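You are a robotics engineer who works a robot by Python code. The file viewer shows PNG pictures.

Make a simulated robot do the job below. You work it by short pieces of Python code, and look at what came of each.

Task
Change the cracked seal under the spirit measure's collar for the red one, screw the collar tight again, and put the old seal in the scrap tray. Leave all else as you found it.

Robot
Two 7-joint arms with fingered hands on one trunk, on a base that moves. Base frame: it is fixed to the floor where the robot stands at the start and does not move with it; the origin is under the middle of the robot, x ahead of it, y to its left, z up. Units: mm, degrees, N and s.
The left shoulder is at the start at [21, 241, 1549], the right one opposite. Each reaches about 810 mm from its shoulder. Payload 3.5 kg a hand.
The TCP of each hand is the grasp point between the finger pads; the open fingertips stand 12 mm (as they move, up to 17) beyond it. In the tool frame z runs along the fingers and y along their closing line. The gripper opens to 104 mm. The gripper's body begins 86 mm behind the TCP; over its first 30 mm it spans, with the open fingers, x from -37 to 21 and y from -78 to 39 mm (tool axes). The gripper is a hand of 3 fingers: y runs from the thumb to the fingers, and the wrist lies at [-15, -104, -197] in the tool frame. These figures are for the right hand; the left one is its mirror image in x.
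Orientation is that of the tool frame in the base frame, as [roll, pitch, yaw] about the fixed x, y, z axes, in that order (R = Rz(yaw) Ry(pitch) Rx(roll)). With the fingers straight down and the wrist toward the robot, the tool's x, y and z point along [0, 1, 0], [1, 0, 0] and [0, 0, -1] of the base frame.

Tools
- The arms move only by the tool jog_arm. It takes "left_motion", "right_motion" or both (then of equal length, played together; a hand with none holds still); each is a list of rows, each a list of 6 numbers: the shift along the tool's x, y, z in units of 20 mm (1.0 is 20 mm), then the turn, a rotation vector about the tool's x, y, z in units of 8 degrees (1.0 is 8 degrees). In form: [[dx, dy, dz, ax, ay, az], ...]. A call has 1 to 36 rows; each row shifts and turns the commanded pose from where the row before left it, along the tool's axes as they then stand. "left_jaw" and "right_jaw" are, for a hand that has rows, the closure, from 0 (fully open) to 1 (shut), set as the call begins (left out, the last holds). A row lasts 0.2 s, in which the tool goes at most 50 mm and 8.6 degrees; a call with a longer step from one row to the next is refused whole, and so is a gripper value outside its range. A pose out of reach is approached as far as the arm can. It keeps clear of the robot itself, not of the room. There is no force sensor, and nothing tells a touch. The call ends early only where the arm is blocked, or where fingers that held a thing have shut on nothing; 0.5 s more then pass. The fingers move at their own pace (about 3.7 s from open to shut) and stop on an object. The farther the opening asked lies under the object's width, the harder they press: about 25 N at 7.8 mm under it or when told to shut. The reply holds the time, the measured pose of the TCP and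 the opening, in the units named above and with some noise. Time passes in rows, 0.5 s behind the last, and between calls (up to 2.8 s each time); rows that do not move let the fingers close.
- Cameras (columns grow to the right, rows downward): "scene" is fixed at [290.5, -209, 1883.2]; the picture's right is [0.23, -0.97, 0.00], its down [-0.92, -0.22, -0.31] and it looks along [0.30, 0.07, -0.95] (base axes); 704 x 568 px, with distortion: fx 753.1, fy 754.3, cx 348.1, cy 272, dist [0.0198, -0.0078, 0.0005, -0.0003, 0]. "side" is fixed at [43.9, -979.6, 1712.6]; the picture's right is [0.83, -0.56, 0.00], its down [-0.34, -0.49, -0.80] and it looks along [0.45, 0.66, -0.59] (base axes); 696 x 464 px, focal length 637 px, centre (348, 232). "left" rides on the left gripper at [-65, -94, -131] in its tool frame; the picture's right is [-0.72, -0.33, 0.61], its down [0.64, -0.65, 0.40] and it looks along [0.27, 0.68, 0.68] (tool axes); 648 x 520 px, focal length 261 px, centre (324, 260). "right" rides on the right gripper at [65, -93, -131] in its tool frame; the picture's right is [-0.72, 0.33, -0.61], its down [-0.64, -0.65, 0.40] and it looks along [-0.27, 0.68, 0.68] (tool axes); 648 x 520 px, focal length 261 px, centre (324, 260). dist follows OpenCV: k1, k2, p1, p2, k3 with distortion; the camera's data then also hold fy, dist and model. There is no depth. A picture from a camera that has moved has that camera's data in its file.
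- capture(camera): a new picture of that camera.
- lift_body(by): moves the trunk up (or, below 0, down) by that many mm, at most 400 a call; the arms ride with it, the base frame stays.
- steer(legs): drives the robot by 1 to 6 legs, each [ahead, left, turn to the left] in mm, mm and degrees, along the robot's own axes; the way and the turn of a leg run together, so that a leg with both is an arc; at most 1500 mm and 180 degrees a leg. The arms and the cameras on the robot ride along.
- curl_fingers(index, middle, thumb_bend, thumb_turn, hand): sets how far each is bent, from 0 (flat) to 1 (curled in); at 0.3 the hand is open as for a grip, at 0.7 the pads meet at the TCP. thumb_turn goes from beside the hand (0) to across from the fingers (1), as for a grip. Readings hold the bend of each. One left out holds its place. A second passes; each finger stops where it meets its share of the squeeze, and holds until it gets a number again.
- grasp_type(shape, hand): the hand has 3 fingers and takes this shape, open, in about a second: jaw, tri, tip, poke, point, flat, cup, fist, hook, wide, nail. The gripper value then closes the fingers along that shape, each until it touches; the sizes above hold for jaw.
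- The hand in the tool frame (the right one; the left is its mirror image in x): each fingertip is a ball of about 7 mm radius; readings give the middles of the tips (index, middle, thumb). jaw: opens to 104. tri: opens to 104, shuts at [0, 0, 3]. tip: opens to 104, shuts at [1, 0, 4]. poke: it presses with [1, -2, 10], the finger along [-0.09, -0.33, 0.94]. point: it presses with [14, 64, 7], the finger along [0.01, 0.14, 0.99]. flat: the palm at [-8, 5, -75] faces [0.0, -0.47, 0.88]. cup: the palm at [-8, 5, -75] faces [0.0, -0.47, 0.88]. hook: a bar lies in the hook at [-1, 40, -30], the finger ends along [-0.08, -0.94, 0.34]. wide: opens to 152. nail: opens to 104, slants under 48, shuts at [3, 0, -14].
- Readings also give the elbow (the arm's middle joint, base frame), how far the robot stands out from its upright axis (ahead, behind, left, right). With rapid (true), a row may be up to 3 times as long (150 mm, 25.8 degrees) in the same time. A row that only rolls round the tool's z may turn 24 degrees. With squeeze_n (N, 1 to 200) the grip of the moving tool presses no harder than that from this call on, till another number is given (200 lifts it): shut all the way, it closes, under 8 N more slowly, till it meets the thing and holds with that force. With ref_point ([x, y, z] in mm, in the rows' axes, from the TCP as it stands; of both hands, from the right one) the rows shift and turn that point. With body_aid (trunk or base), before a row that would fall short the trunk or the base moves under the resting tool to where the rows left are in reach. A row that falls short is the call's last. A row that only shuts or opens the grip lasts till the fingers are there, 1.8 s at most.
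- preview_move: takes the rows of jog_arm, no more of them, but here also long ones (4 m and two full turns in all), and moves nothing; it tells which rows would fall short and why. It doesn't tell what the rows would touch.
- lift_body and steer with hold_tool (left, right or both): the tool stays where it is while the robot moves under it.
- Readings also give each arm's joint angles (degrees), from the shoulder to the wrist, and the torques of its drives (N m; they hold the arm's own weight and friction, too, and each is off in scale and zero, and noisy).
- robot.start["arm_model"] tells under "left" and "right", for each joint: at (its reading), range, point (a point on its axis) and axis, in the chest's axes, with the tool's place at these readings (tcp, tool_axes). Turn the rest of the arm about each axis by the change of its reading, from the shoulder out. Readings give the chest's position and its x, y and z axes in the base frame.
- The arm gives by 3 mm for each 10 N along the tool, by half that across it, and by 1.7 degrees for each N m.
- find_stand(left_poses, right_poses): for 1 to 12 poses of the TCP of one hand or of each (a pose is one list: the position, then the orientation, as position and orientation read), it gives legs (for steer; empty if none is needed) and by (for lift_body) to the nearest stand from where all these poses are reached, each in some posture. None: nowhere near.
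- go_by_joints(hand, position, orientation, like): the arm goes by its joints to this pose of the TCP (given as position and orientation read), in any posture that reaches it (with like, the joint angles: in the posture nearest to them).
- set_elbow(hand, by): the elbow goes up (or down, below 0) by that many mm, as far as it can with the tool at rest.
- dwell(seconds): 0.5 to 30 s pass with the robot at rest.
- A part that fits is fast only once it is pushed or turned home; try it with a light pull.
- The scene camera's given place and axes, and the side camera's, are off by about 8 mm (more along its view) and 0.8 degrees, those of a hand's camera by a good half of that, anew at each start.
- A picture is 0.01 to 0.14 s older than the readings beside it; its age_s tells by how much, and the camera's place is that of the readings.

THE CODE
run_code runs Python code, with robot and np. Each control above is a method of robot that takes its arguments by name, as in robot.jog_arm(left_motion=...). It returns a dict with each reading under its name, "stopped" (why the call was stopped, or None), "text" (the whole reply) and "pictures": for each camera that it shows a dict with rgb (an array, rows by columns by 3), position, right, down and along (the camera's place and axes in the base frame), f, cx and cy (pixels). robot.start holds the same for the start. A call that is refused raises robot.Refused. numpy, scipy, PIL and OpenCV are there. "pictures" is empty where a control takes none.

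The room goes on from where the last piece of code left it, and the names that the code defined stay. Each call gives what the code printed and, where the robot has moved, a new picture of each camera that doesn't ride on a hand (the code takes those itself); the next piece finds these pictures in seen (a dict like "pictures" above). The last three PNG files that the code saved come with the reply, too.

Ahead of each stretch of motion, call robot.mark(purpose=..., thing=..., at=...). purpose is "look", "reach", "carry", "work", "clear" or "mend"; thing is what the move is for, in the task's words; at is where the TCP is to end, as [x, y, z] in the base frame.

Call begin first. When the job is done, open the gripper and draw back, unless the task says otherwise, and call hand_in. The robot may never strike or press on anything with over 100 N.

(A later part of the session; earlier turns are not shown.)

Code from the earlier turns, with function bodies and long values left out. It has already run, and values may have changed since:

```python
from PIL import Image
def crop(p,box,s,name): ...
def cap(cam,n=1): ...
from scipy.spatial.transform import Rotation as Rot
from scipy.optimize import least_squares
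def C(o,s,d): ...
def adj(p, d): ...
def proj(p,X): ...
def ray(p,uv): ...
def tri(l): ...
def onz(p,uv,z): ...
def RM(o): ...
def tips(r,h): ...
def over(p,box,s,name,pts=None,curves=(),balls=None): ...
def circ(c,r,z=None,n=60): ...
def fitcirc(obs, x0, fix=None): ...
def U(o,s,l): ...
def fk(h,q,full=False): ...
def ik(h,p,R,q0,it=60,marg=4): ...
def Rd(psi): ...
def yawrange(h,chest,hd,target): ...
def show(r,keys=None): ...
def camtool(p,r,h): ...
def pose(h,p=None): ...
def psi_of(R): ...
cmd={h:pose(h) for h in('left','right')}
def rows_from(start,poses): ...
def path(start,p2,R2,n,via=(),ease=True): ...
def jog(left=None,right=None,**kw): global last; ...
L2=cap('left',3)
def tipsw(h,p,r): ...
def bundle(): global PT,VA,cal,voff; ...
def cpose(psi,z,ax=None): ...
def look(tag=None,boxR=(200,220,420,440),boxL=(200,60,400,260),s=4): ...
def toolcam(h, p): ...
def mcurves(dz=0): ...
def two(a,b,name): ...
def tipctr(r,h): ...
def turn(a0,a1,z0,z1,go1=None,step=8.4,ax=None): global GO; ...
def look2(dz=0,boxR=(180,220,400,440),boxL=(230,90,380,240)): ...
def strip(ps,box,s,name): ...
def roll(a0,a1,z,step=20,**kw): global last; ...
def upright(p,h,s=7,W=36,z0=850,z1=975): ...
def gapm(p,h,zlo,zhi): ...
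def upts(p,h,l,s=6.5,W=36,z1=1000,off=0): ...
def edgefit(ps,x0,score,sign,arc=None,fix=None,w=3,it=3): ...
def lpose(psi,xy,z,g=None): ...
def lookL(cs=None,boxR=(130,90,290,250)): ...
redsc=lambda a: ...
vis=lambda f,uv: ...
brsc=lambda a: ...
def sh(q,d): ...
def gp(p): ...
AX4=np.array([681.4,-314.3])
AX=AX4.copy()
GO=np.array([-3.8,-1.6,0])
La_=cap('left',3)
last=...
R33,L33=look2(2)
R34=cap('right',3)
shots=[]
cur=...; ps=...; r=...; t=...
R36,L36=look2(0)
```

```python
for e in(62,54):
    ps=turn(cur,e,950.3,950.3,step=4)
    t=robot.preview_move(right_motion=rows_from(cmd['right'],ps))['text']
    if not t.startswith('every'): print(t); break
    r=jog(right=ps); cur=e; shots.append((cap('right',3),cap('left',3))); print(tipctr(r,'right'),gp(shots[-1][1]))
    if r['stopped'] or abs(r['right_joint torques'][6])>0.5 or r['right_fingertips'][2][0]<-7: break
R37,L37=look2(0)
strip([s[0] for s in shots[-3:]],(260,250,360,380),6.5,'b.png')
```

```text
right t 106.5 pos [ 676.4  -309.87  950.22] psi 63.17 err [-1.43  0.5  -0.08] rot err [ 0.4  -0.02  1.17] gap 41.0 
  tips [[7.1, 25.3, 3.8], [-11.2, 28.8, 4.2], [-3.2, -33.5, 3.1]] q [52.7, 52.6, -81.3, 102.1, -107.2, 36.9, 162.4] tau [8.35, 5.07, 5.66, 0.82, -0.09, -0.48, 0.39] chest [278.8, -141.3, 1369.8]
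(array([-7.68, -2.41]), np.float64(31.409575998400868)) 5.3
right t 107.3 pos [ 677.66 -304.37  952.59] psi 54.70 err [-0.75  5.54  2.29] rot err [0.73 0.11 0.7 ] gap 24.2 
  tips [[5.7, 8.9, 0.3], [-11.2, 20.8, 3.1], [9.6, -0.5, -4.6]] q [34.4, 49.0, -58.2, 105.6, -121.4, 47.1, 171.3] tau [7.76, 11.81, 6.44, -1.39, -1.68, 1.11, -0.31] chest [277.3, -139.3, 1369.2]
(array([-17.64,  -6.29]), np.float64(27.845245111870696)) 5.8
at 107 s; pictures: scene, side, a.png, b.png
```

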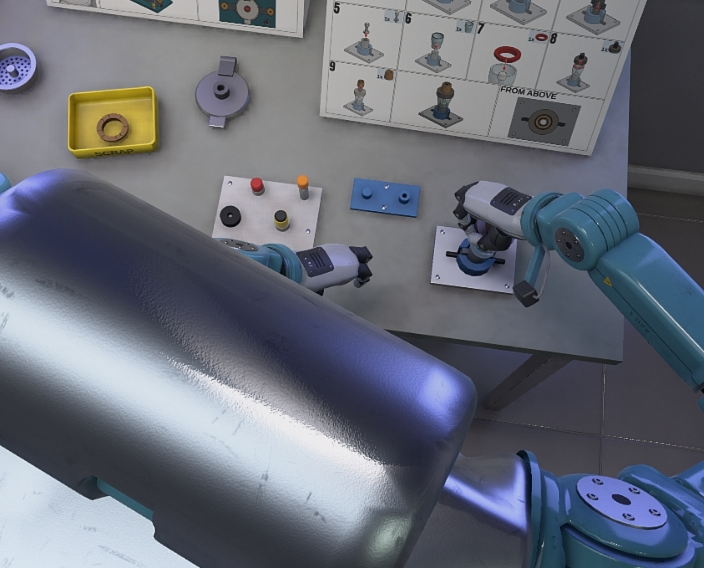

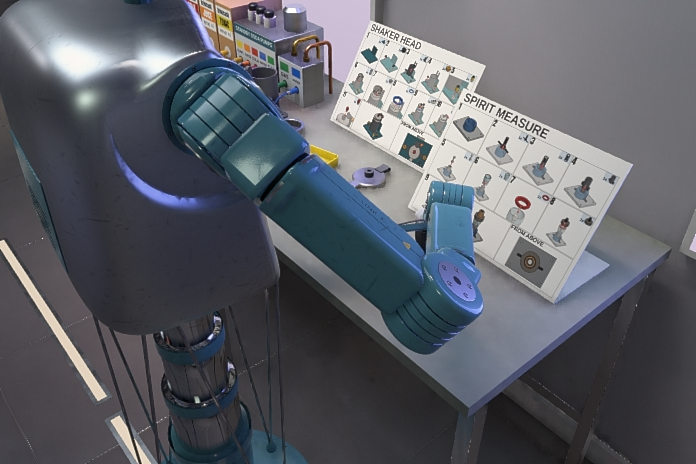

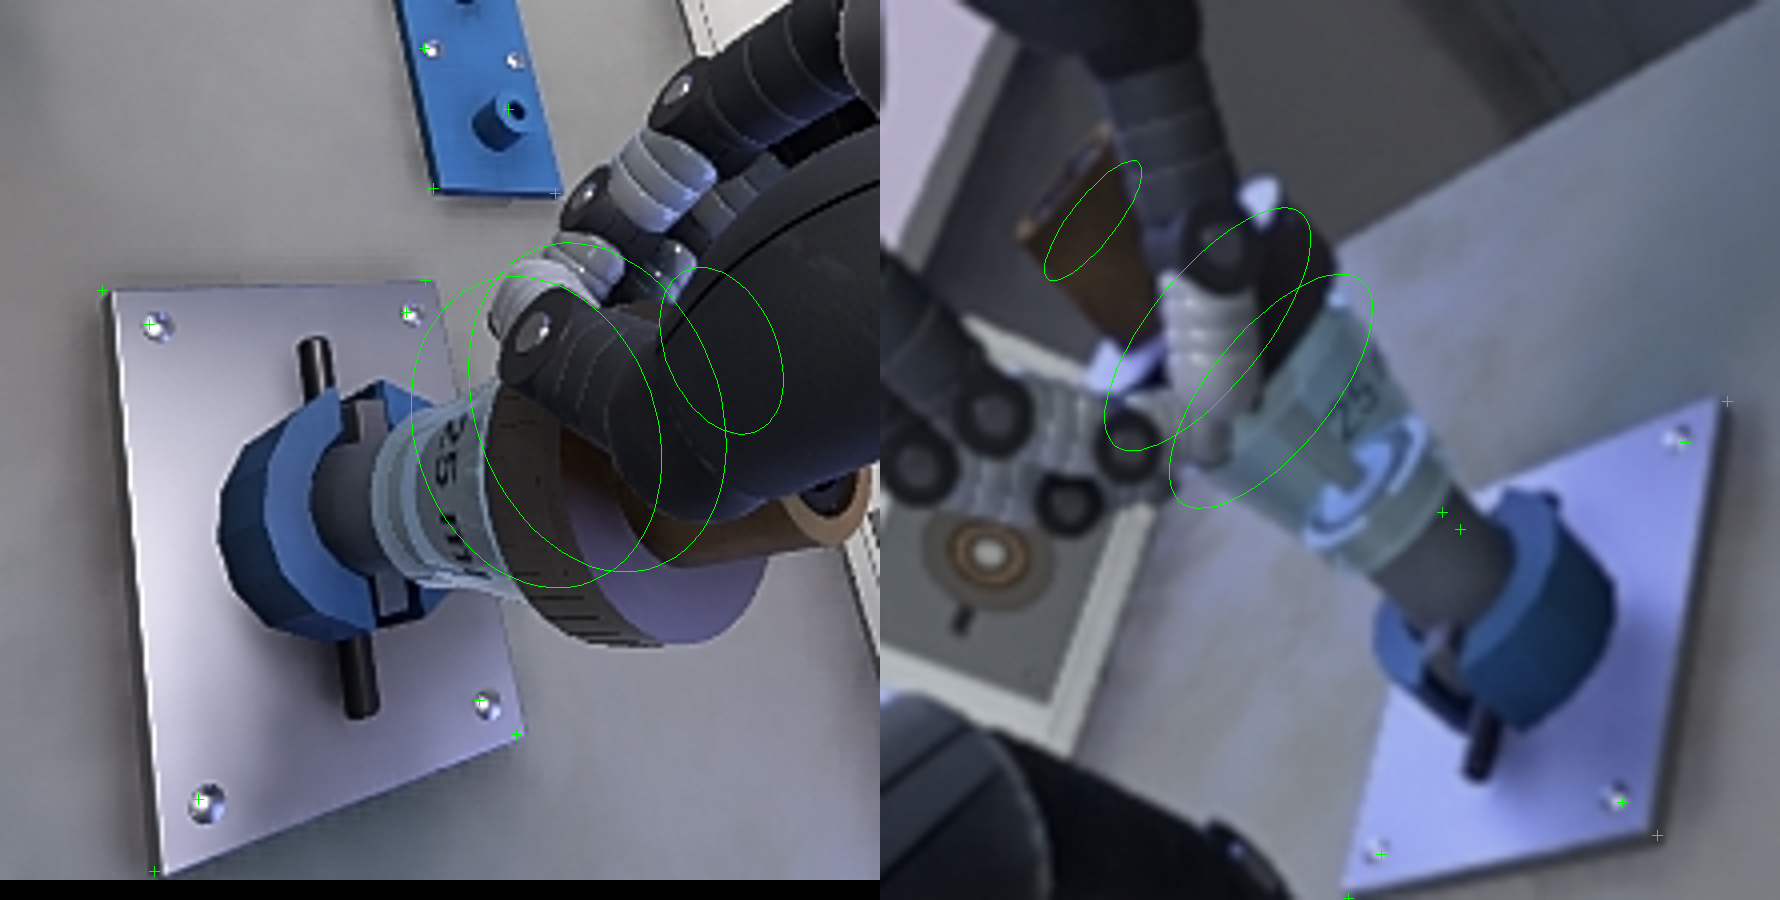

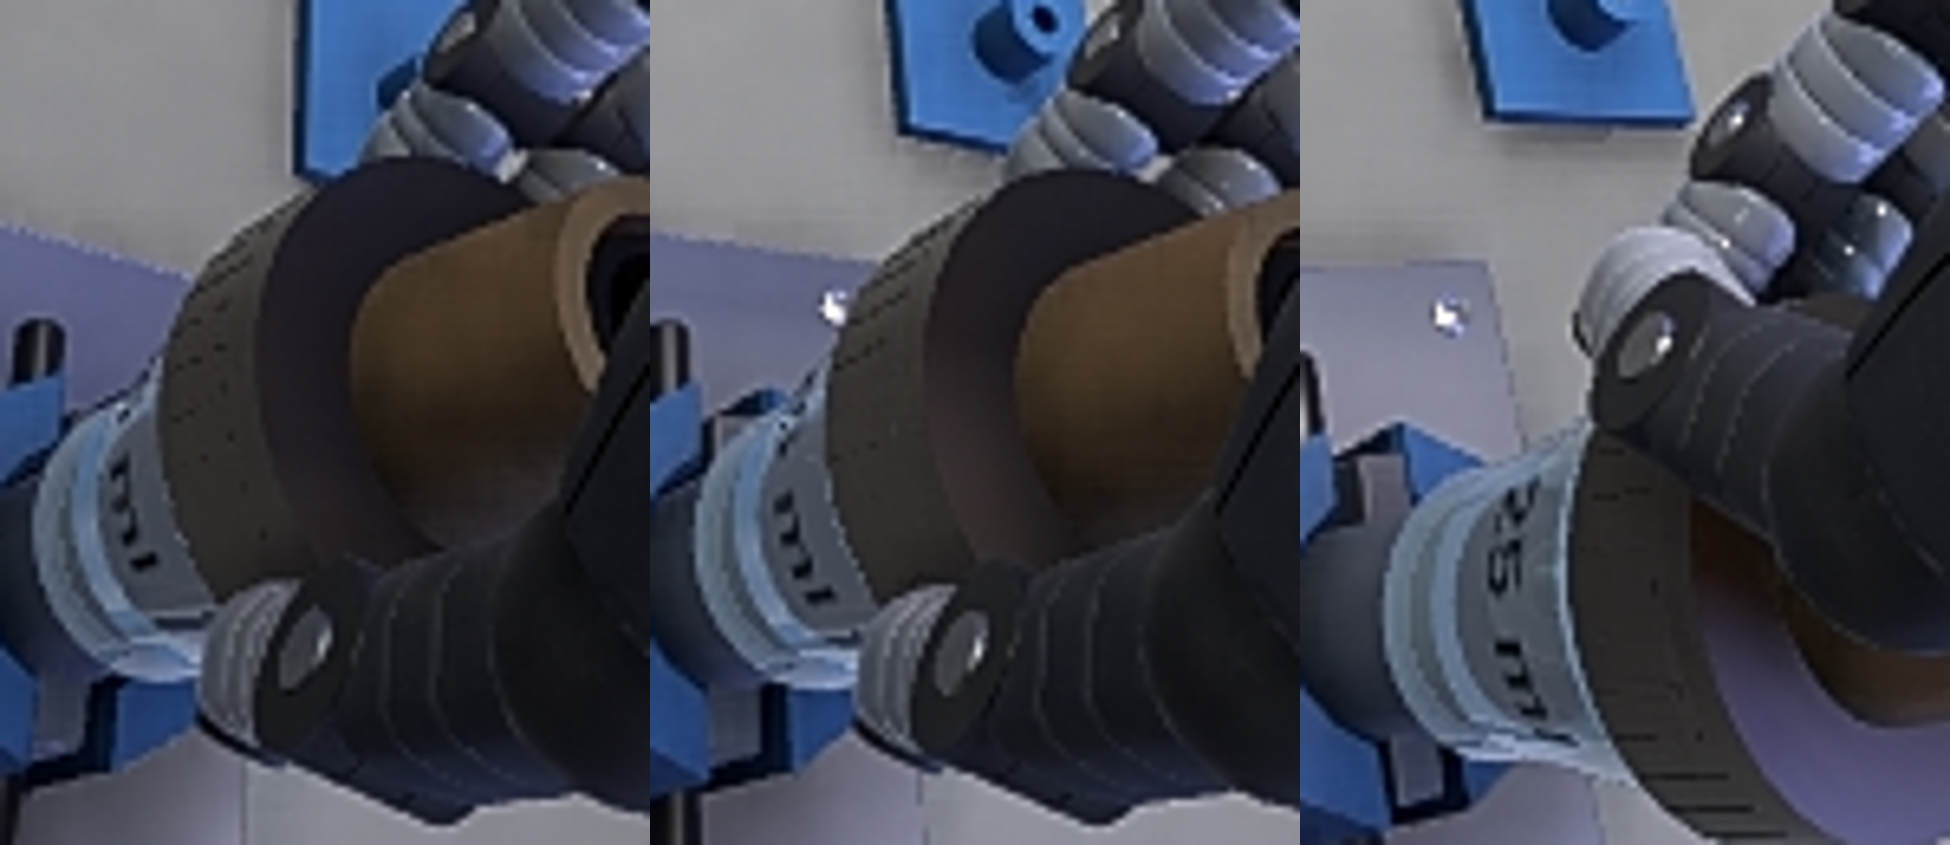

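```python
print(last['text'])
S37=cap('scene',3)
two(over(S37,(430,170,550,300),7,None),over(R37,(200,230,440,440),4.3,None),'a.png')
Image.fromarray(np.hstack([upright(p,h,5,W=50,z0=800,z1=1010) for p,h in((L36,'left'),(L37,'left'),(R37,'right'))])).save('b.png')
```

```text
time_s: 107.3
left_position: [555.9, -132.3, 943.5]
left_orientation: [179.9, 0.1, 44.8]
left_finger_gap: 62.4
left_shape: jaw
left_bend: [0.46, 0.46, 0.47, 0.99]
left_fingertips: [[-5.6, 38.6, 3.7], [11.0, 38.4, 4.0], [0.0, -39.1, 3.0]]
left_joint angles: [45.3, 30.7, -92.8, 121.2, 12.9, -64.4, 53.6]
left_joint torques: [8.75, 0.28, 4.63, 4.78, -0.29, 0.3, 0.06]
left_elbow: [483.8, 226.9, 1167.5]
right_position: [675.9, -303.3, 952.5]
right_orientation: [179.5, -0.5, 144.6]
right_finger_gap: 24.2
right_shape: jaw
right_bend: [0.71, 0.6, 0.83, 0.97]
right_fingertips: [[5.7, 8.9, 0.3], [-11.2, 20.8, 3.1], [9.6, -0.5, -4.6]]
right_joint angles: [34.4, 49.0, -58.2, 105.6, -121.4, 47.1, 171.3]
right_joint torques: [7.76, 11.81, 6.44, -1.39, -1.68, 1.11, -0.31]
right_elbow: [428.9, -591.5, 1193.9]
right joints allow a turn about the tool's z of: [0.0, -360.0]
trunk travel left (down, up): [-464.0, 291.0]
robot x, y, heading: [264.3, -142.7, 0.4]
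stands out: [461.0, 240.0, 429.0, 526.0]
chest position: [277.3, -139.3, 1369.2]
chest axes: [[0.9994, 0.0044, -0.0339], [-0.0044, 1.0, -0.0014], [0.0339, 0.0016, 0.9994]]
at 107 s; pictures: a.png, b.png
```

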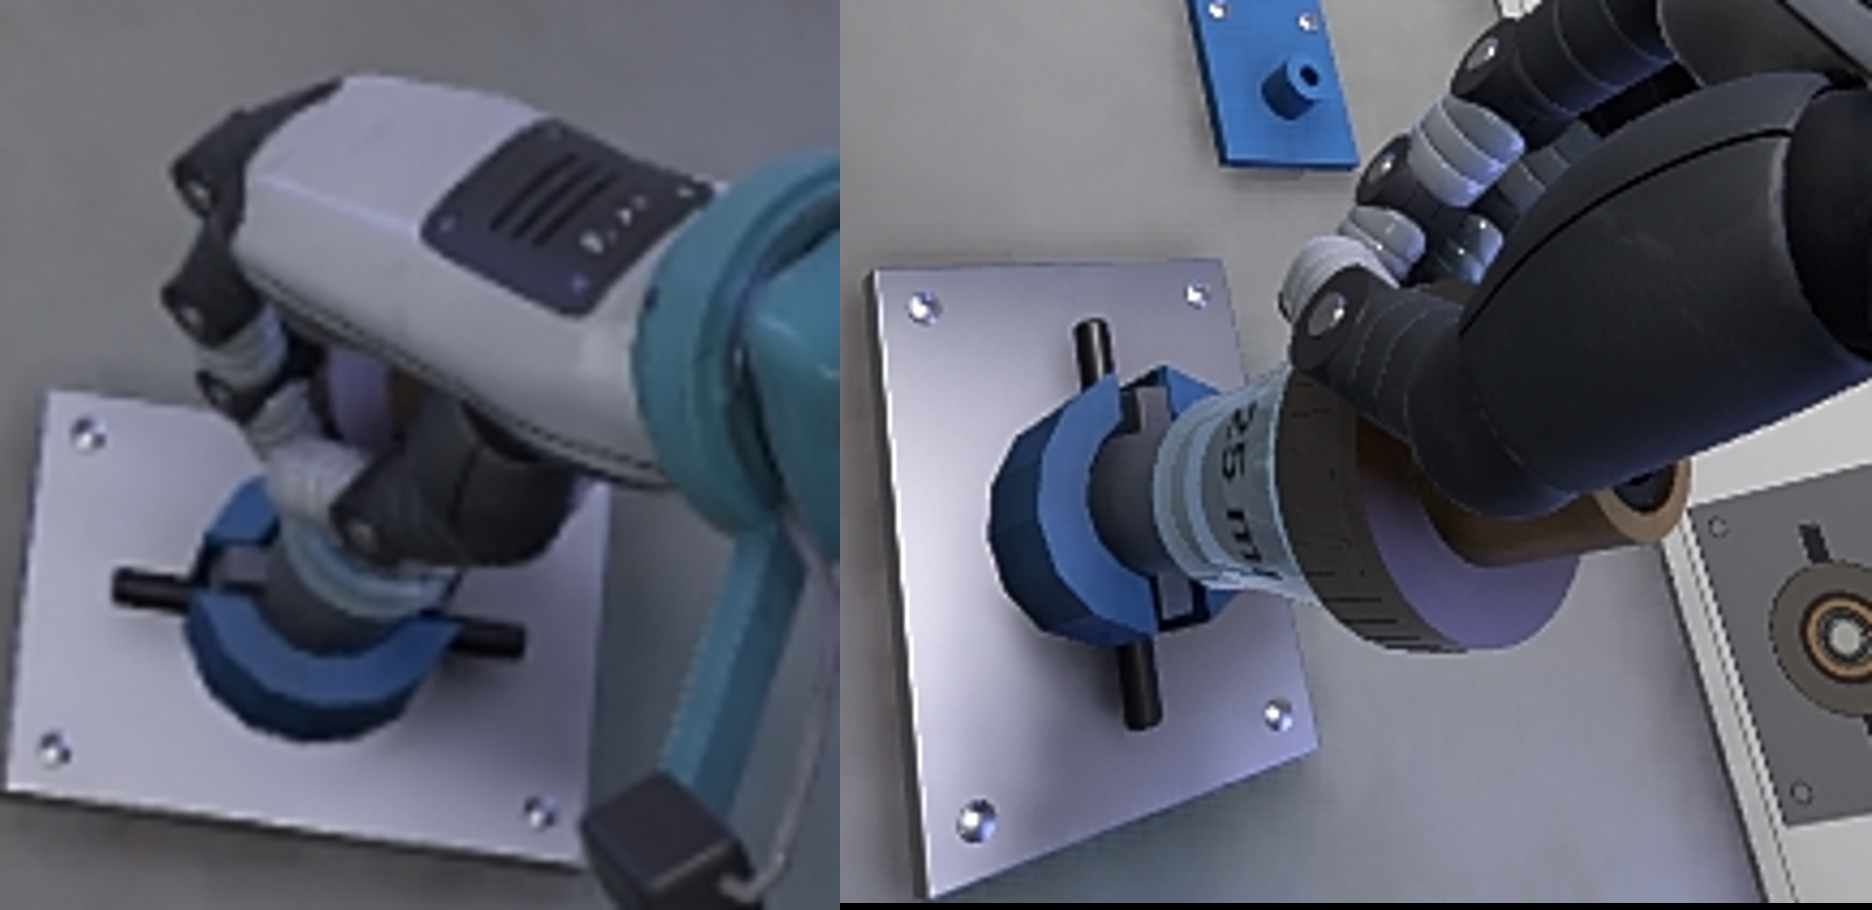

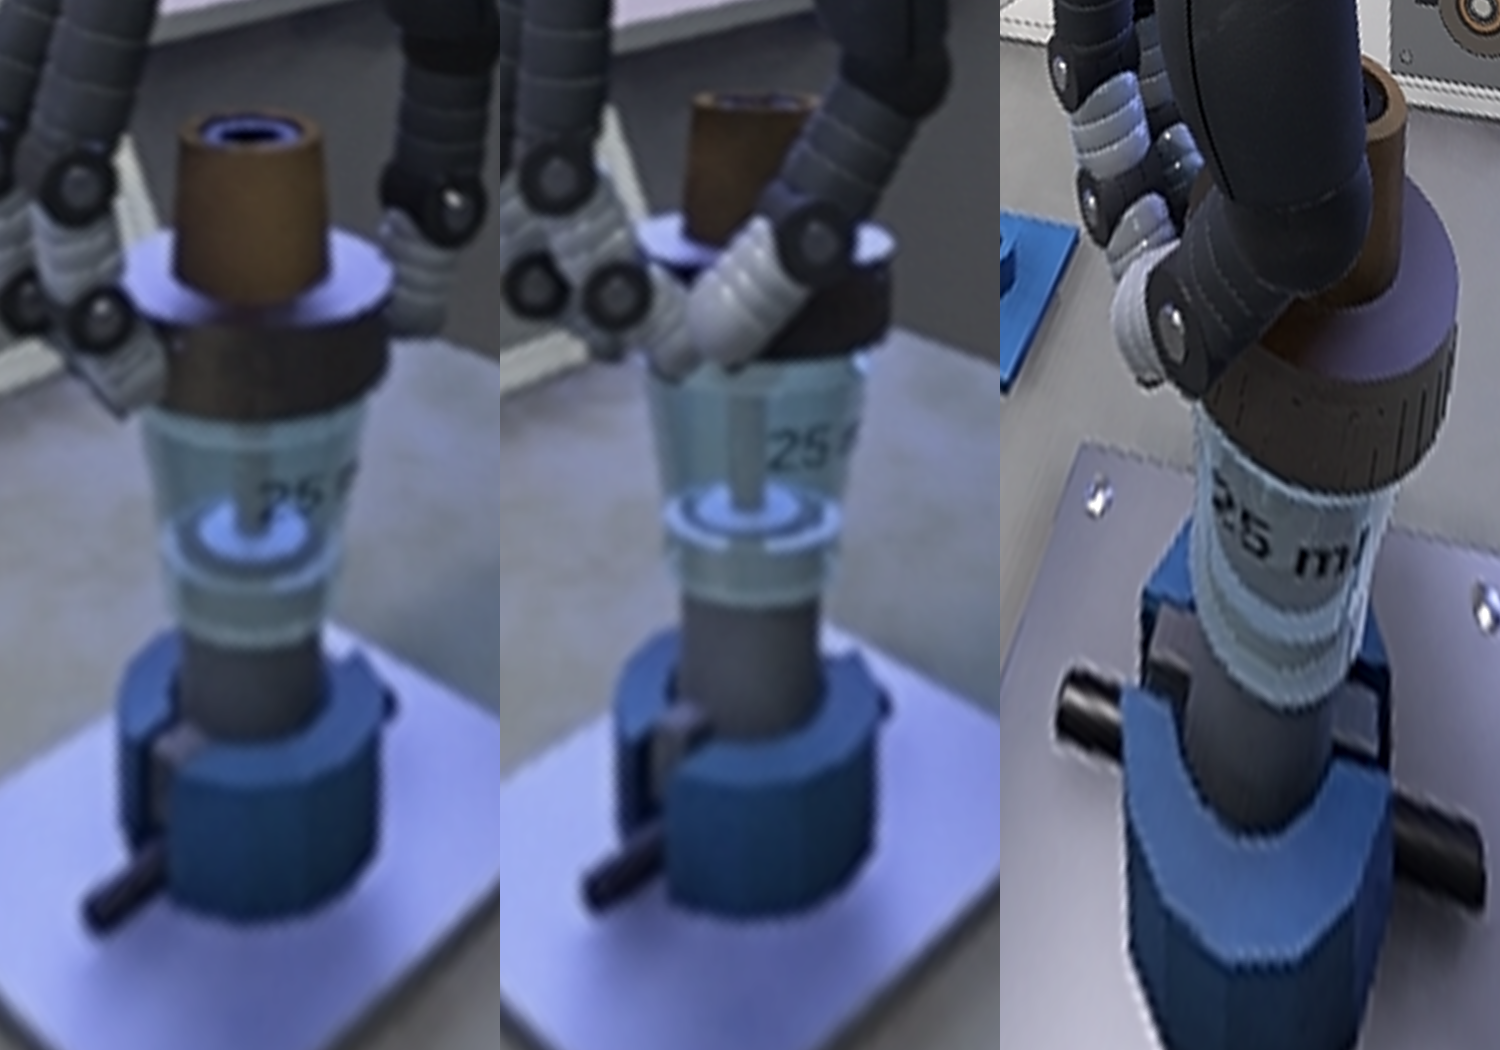

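```python
robot.mark(purpose='mend',thing='spirit measure, leaning after the grip slipped',at=cmd['right'][0].tolist())
r=jog(right=[cmd['right']],right_jaw=0.25)
R38,L38=look2(0); print(gp(L38))
Image.fromarray(np.hstack([upright(p,h,5,W=50,z0=800,z1=1010) for p,h in((L2,'left'),(L36,'left'),(L38,'left'))])).save('b.png')
```

```text
right t 108.7 pos [ 678.56 -312.01  949.56] psi 54.17 err [ 0.15 -2.11 -0.74] rot err [0.05 0.1  0.17] gap 79.2 
  tips [[6.5, 46.3, 4.1], [-10.7, 46.6, 4.1], [0.1, -47.1, 2.5]] q [34.3, 49.3, -58.1, 105.3, -121.8, 47.2, 171.4] tau [8.49, 4.37, 5.3, 2.98, 0.18, -0.58, -0.03] chest [277.7, -140.4, 1368.8]
6.2
at 109 s; pictures: scene, side, a.png, b.png
```

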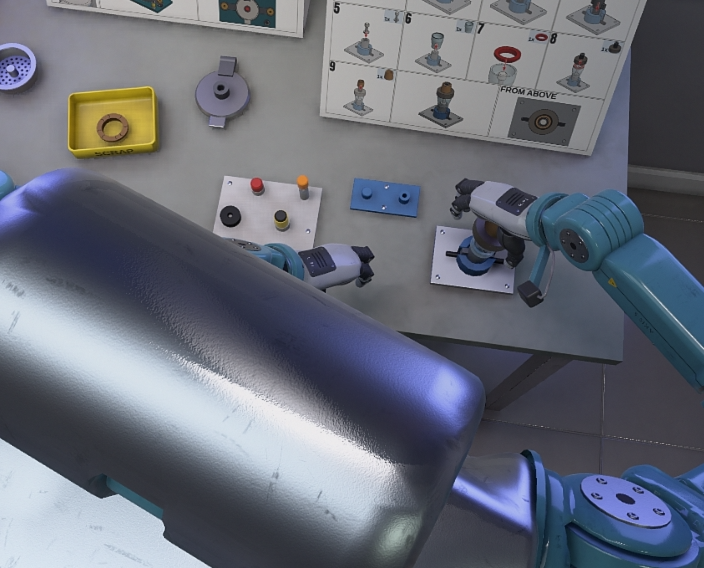

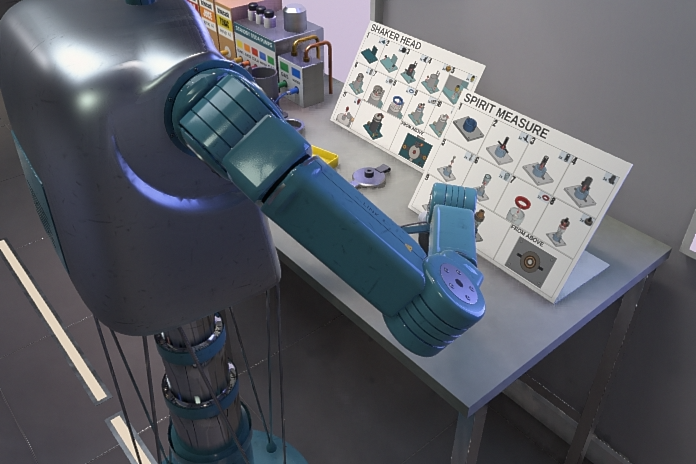

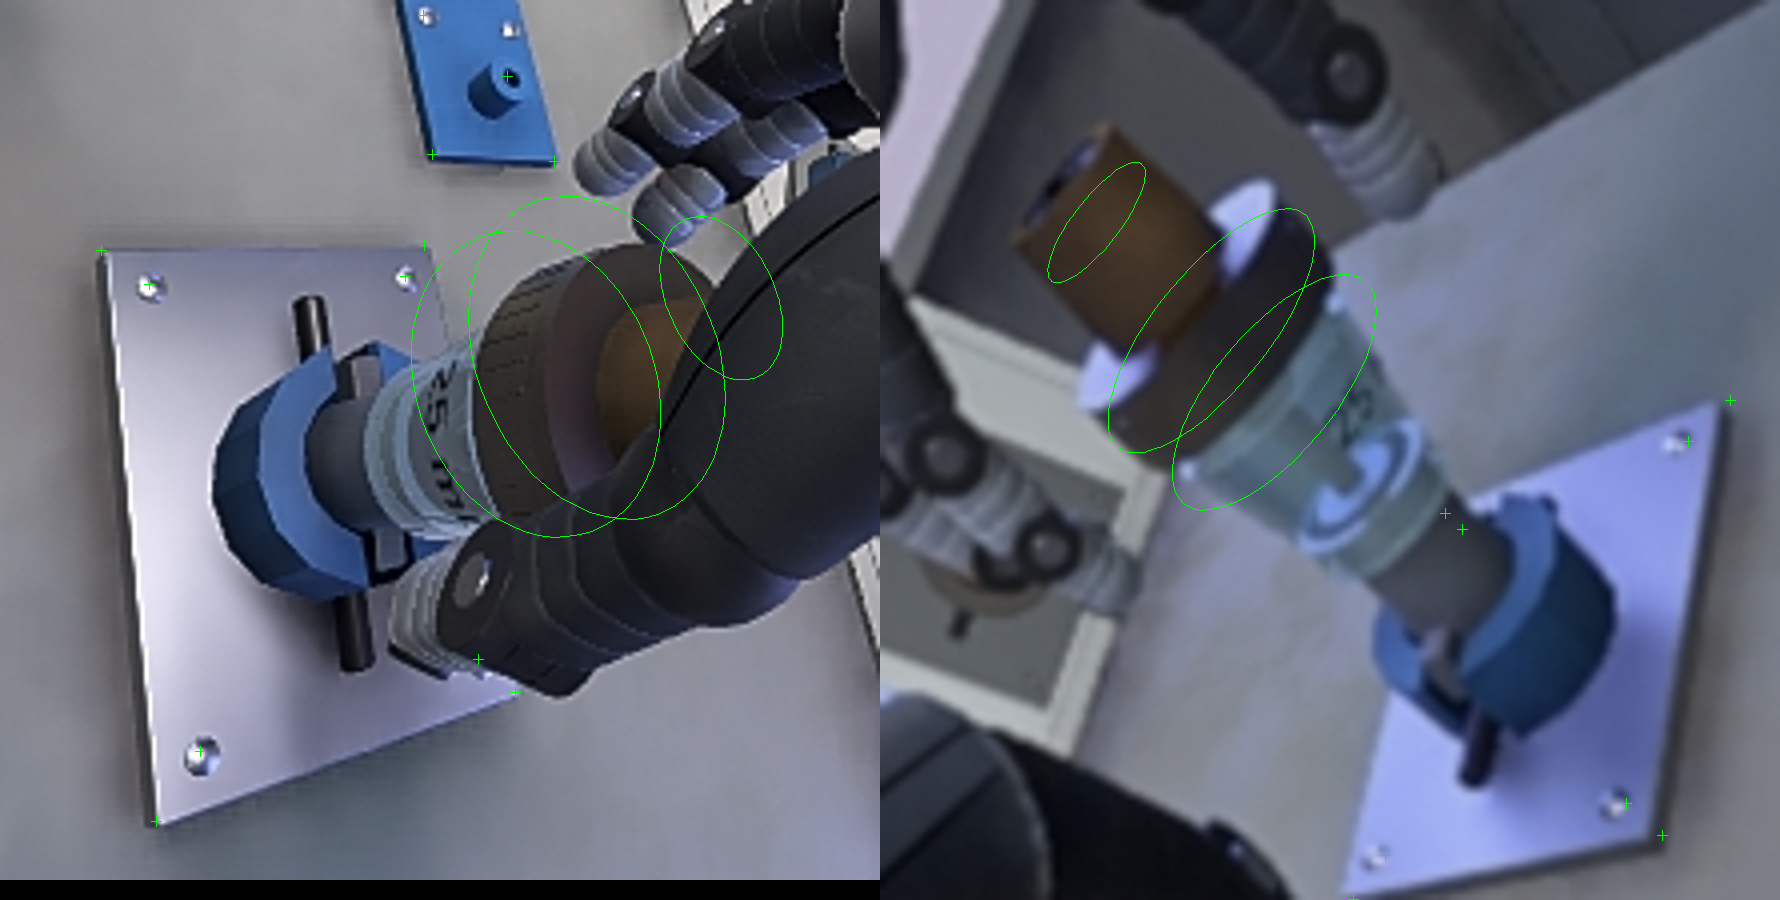

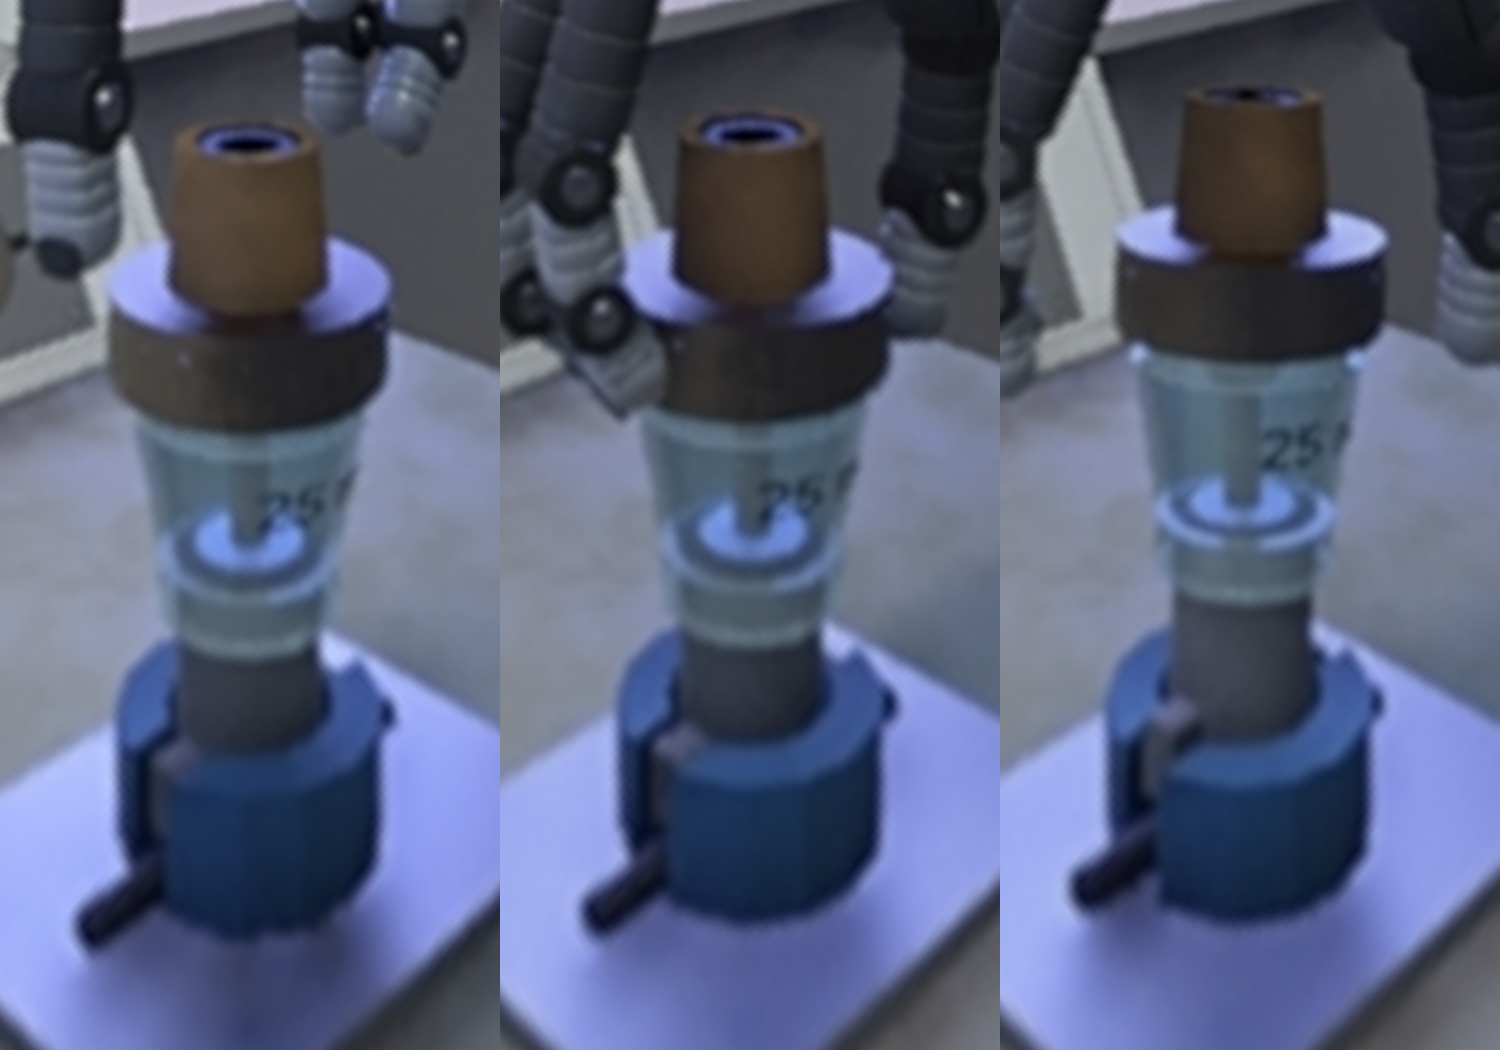

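```python
def refit(p,h,o):
    q=adj(p,cal[h]); ks=list(o)
    s=least_squares(lambda d:np.r_[((proj(sh(q,d),np.array([PT[k] for k in ks]))-np.array([o[k] for k in ks]))/.3).ravel(),d/1.0],np.zeros(3)); print(s.x); return sh(q,s.x)
qr=refit(R38,'right',C((180,220),4,dict(mNL=(104,250),mFL=(427,246),mNR=(159,826),sNL=(150,288),sFL=(405,279),sNR=(202,757))))
ql=refit(L38,'left',C((230-880/6,90),6,dict(sNR=(1675,442),sNL=(1615,804),sFL=(1377,857),mNR=(1722,402))))
oR=[U((180,220),4,[(635,243),(580,275),(552,345),(547,410),(565,485),(690,258)]),U((180,220),4,[(510,295),(478,365),(476,440),(497,510)])]
oL=[U((230-880/6,90),6,[(1265,180),(1275,200),(1240,270),(1120,400),(1090,408),(1079,385),(1100,345),(1220,205)]),U((230-880/6,90),6,[(1165,468),(1230,425),(1290,355),(1328,285)])]
def tcirc(x,r,dz,n=361): return x[:3]+circ([0,0,dz],r,n=n)@Rot.from_rotvec([x[3],x[4],0],degrees=True).as_matrix().T
def res(x):
    r=[]
    for q,o in((qr,oR),(ql,oL)):
        for dz,l in zip((0,-17.6),o):
            c=proj(q,tcirc(x,28,dz))
            for uv in l:
                i=np.argmin(np.linalg.norm(c[:-1]-uv,axis=1)); t=c[i+1]-c[i]; t/=np.linalg.norm(t); d=uv-c[i]; r.append(t[0]*d[1]-t[1]*d[0])
    r+=list((tcirc(x,0,-98,2)[0,:2]-AX)/2)
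    return r
s=least_squares(res,[694,-323,957,5,7]); xt=s.x; print(xt,np.sqrt(np.mean(s.fun**2)),tcirc(xt,0,-98,2)[0])
cs=[tcirc(xt,28,0),tcirc(xt,28,-17.6),tcirc(xt,13.5,28)]
two(over(qr,(180,220,400,440),4,None,None,cs),over(ql,(230,90,380,240),6,None,None,cs),'a.png')
```

```text
[ 0.   -0.8   0.87]
[1.73 0.75 0.29]
[ 689.74 -324.21  958.37    6.17    4.92] 0.4307188793350187 [ 681.36 -313.69  861.29]
at 109 s; pictures: a.png
```

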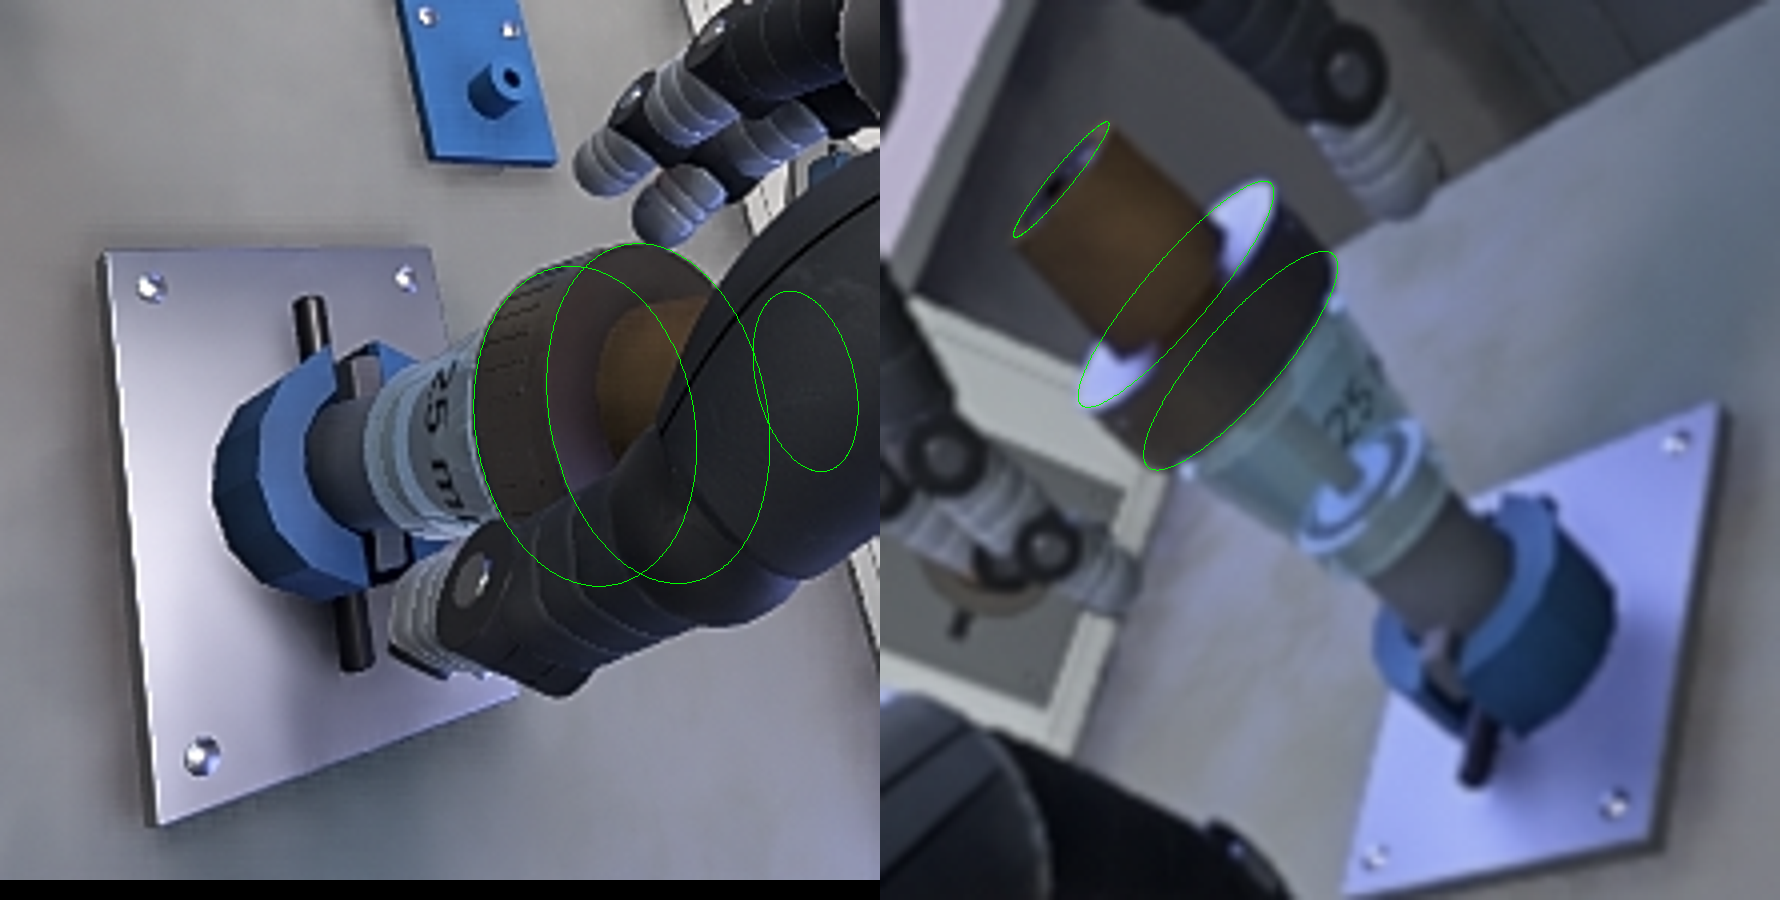

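```python
AX=np.array([681.5,-314.1]); GO=np.array([-2.3,-1.0,0])
top0=np.r_[AX,955.6+3.7]
def tpose(psi,k,dz=0):
    T=Rot.from_rotvec(np.r_[xt[3:5],0]*k,degrees=True).as_matrix(); piv=np.r_[AX,861.3]
    top=piv+T@(top0-piv)+k*(tcirc(xt,0,-98,2)[0]-piv); R=T@Rd(psi)
    return (top+T@[0,0,-4.8]-R@GO+[0,0,dz],R)
pe,Re=tpose(120,1); ps=path(cmd['right'],pe,Re,10); p0=cmd['right'][0]
ps=[(p+(1-i/9)*min(1,(i+1)/3)*(tpose(54+66*(i+.5)/10,1)[0]-p),R) for i,(p,R) in enumerate(ps)]
print(np.array([R.T@(tcirc(xt,0,-9,2)[0]-p) for p,R in ps]))
ext=[tpose(120,0),cpose(120,950),cpose(95,950)]
t=robot.preview_move(right_motion=rows_from(cmd['right'],ps+ext))['text']; print(t)
if t.startswith('every'):
    robot.mark(purpose='mend',thing='spirit measure, to stand it upright in its holder',at=cpose(120,950.5)[0].tolist())
    r=jog(right=ps)
    R39=cap('right',3); g=Rd(0)@GO
    over(toolcam('right',R39),(200,220,400,420),5,'a.png',None,[circ(g,28,4.8),circ(g,28,-12.8),circ(g,13.5,32.8)])
```

```text
[[-10.93  -3.66   2.11]
 [ -6.63  -2.87   3.08]
 [ -3.94  -2.09   3.75]
 [ -4.23  -2.78   3.48]
 [ -4.09  -3.25   3.32]
 [ -3.66  -3.38   3.28]
 [ -3.1   -3.1    3.39]
 [ -2.58  -2.36   3.67]
 [ -2.34  -1.51   4.  ]
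 [ -2.3   -1.     4.2 ]]
every row is in reach
right fingertips at the last pose, as now bent (base frame): [[668.0, -269.0, 946.0], [685.0, -268.0, 946.0], [682.0, -361.0, 947.0]]
right t 111.0 pos [ 685.51 -325.4   954.06] psi 119.91 err [-1.34 -1.41  0.26] rot err [ 0.34  0.25 -0.  ] gap 79.8 
  tips [[6.5, 46.3, 4.1], [-10.7, 46.6, 4.1], [0.1, -47.1, 2.5]] q [51.6, 32.5, -61.5, 62.5, -76.5, 86.3, 79.0] tau [12.2, 2.0, 4.34, 1.89, 0.55, 0.12, 0.04] chest [277.6, -140.3, 1368.9]
at 111 s; pictures: scene, side, a.png
```

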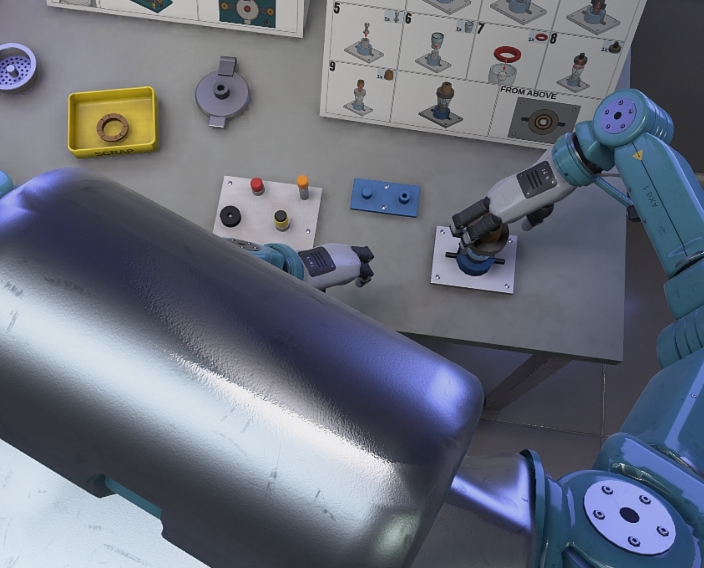

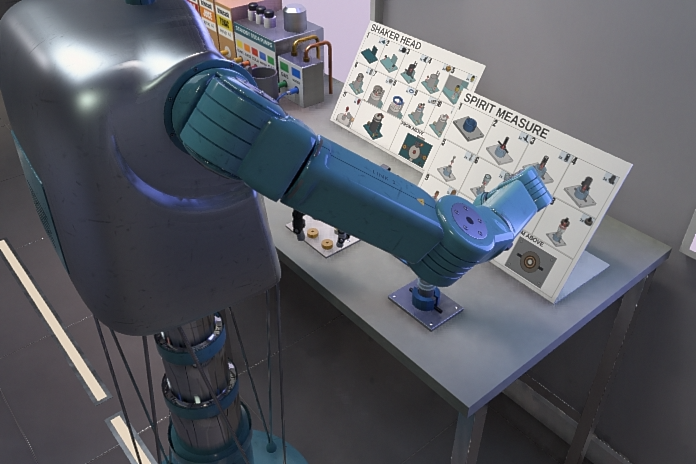

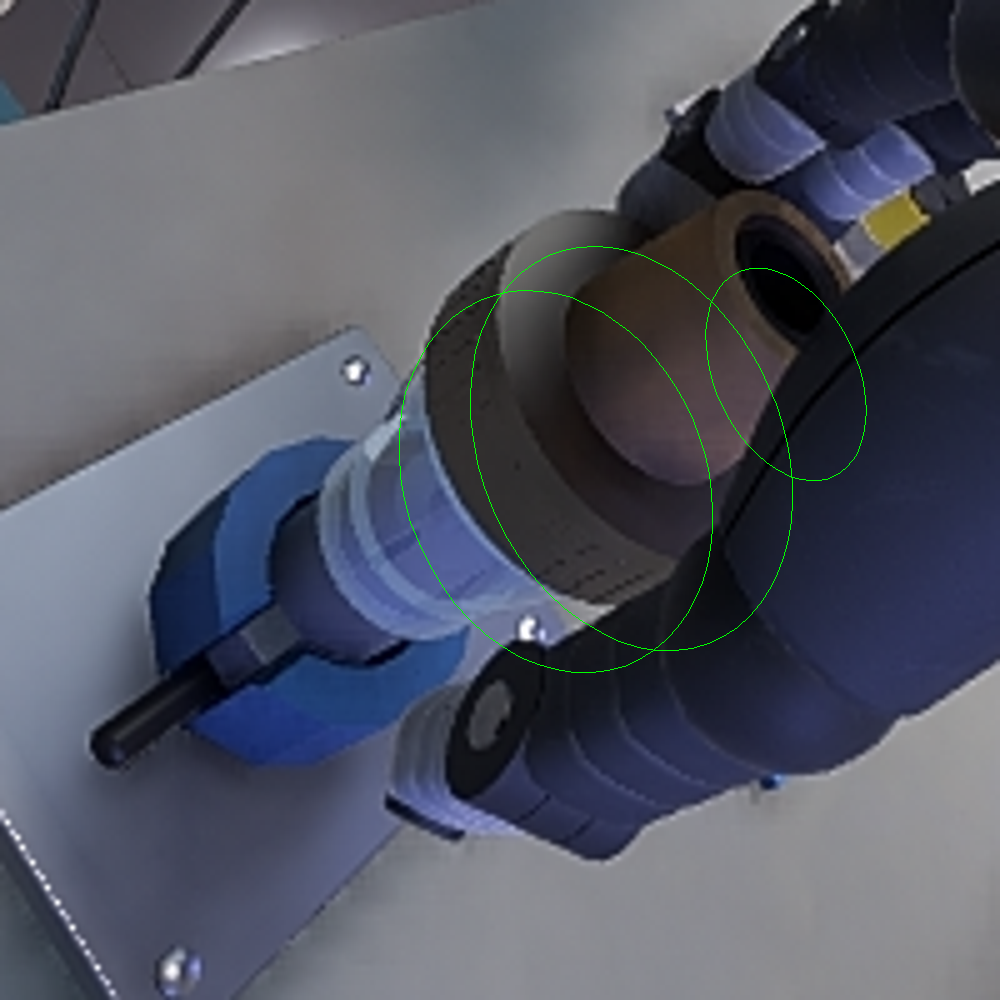

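```python
R40,L40=look2(0); print(gp(L40))
strip([L2,L38,L40],(250,110,360,235),5.8,'b.png')
P_,R_=pose('right'); print(R_.T@(np.r_[AX,947]-P_))
```

```text
5.4
[-2.34 10.66  8.62]
at 111 s; pictures: a.png, b.png
```

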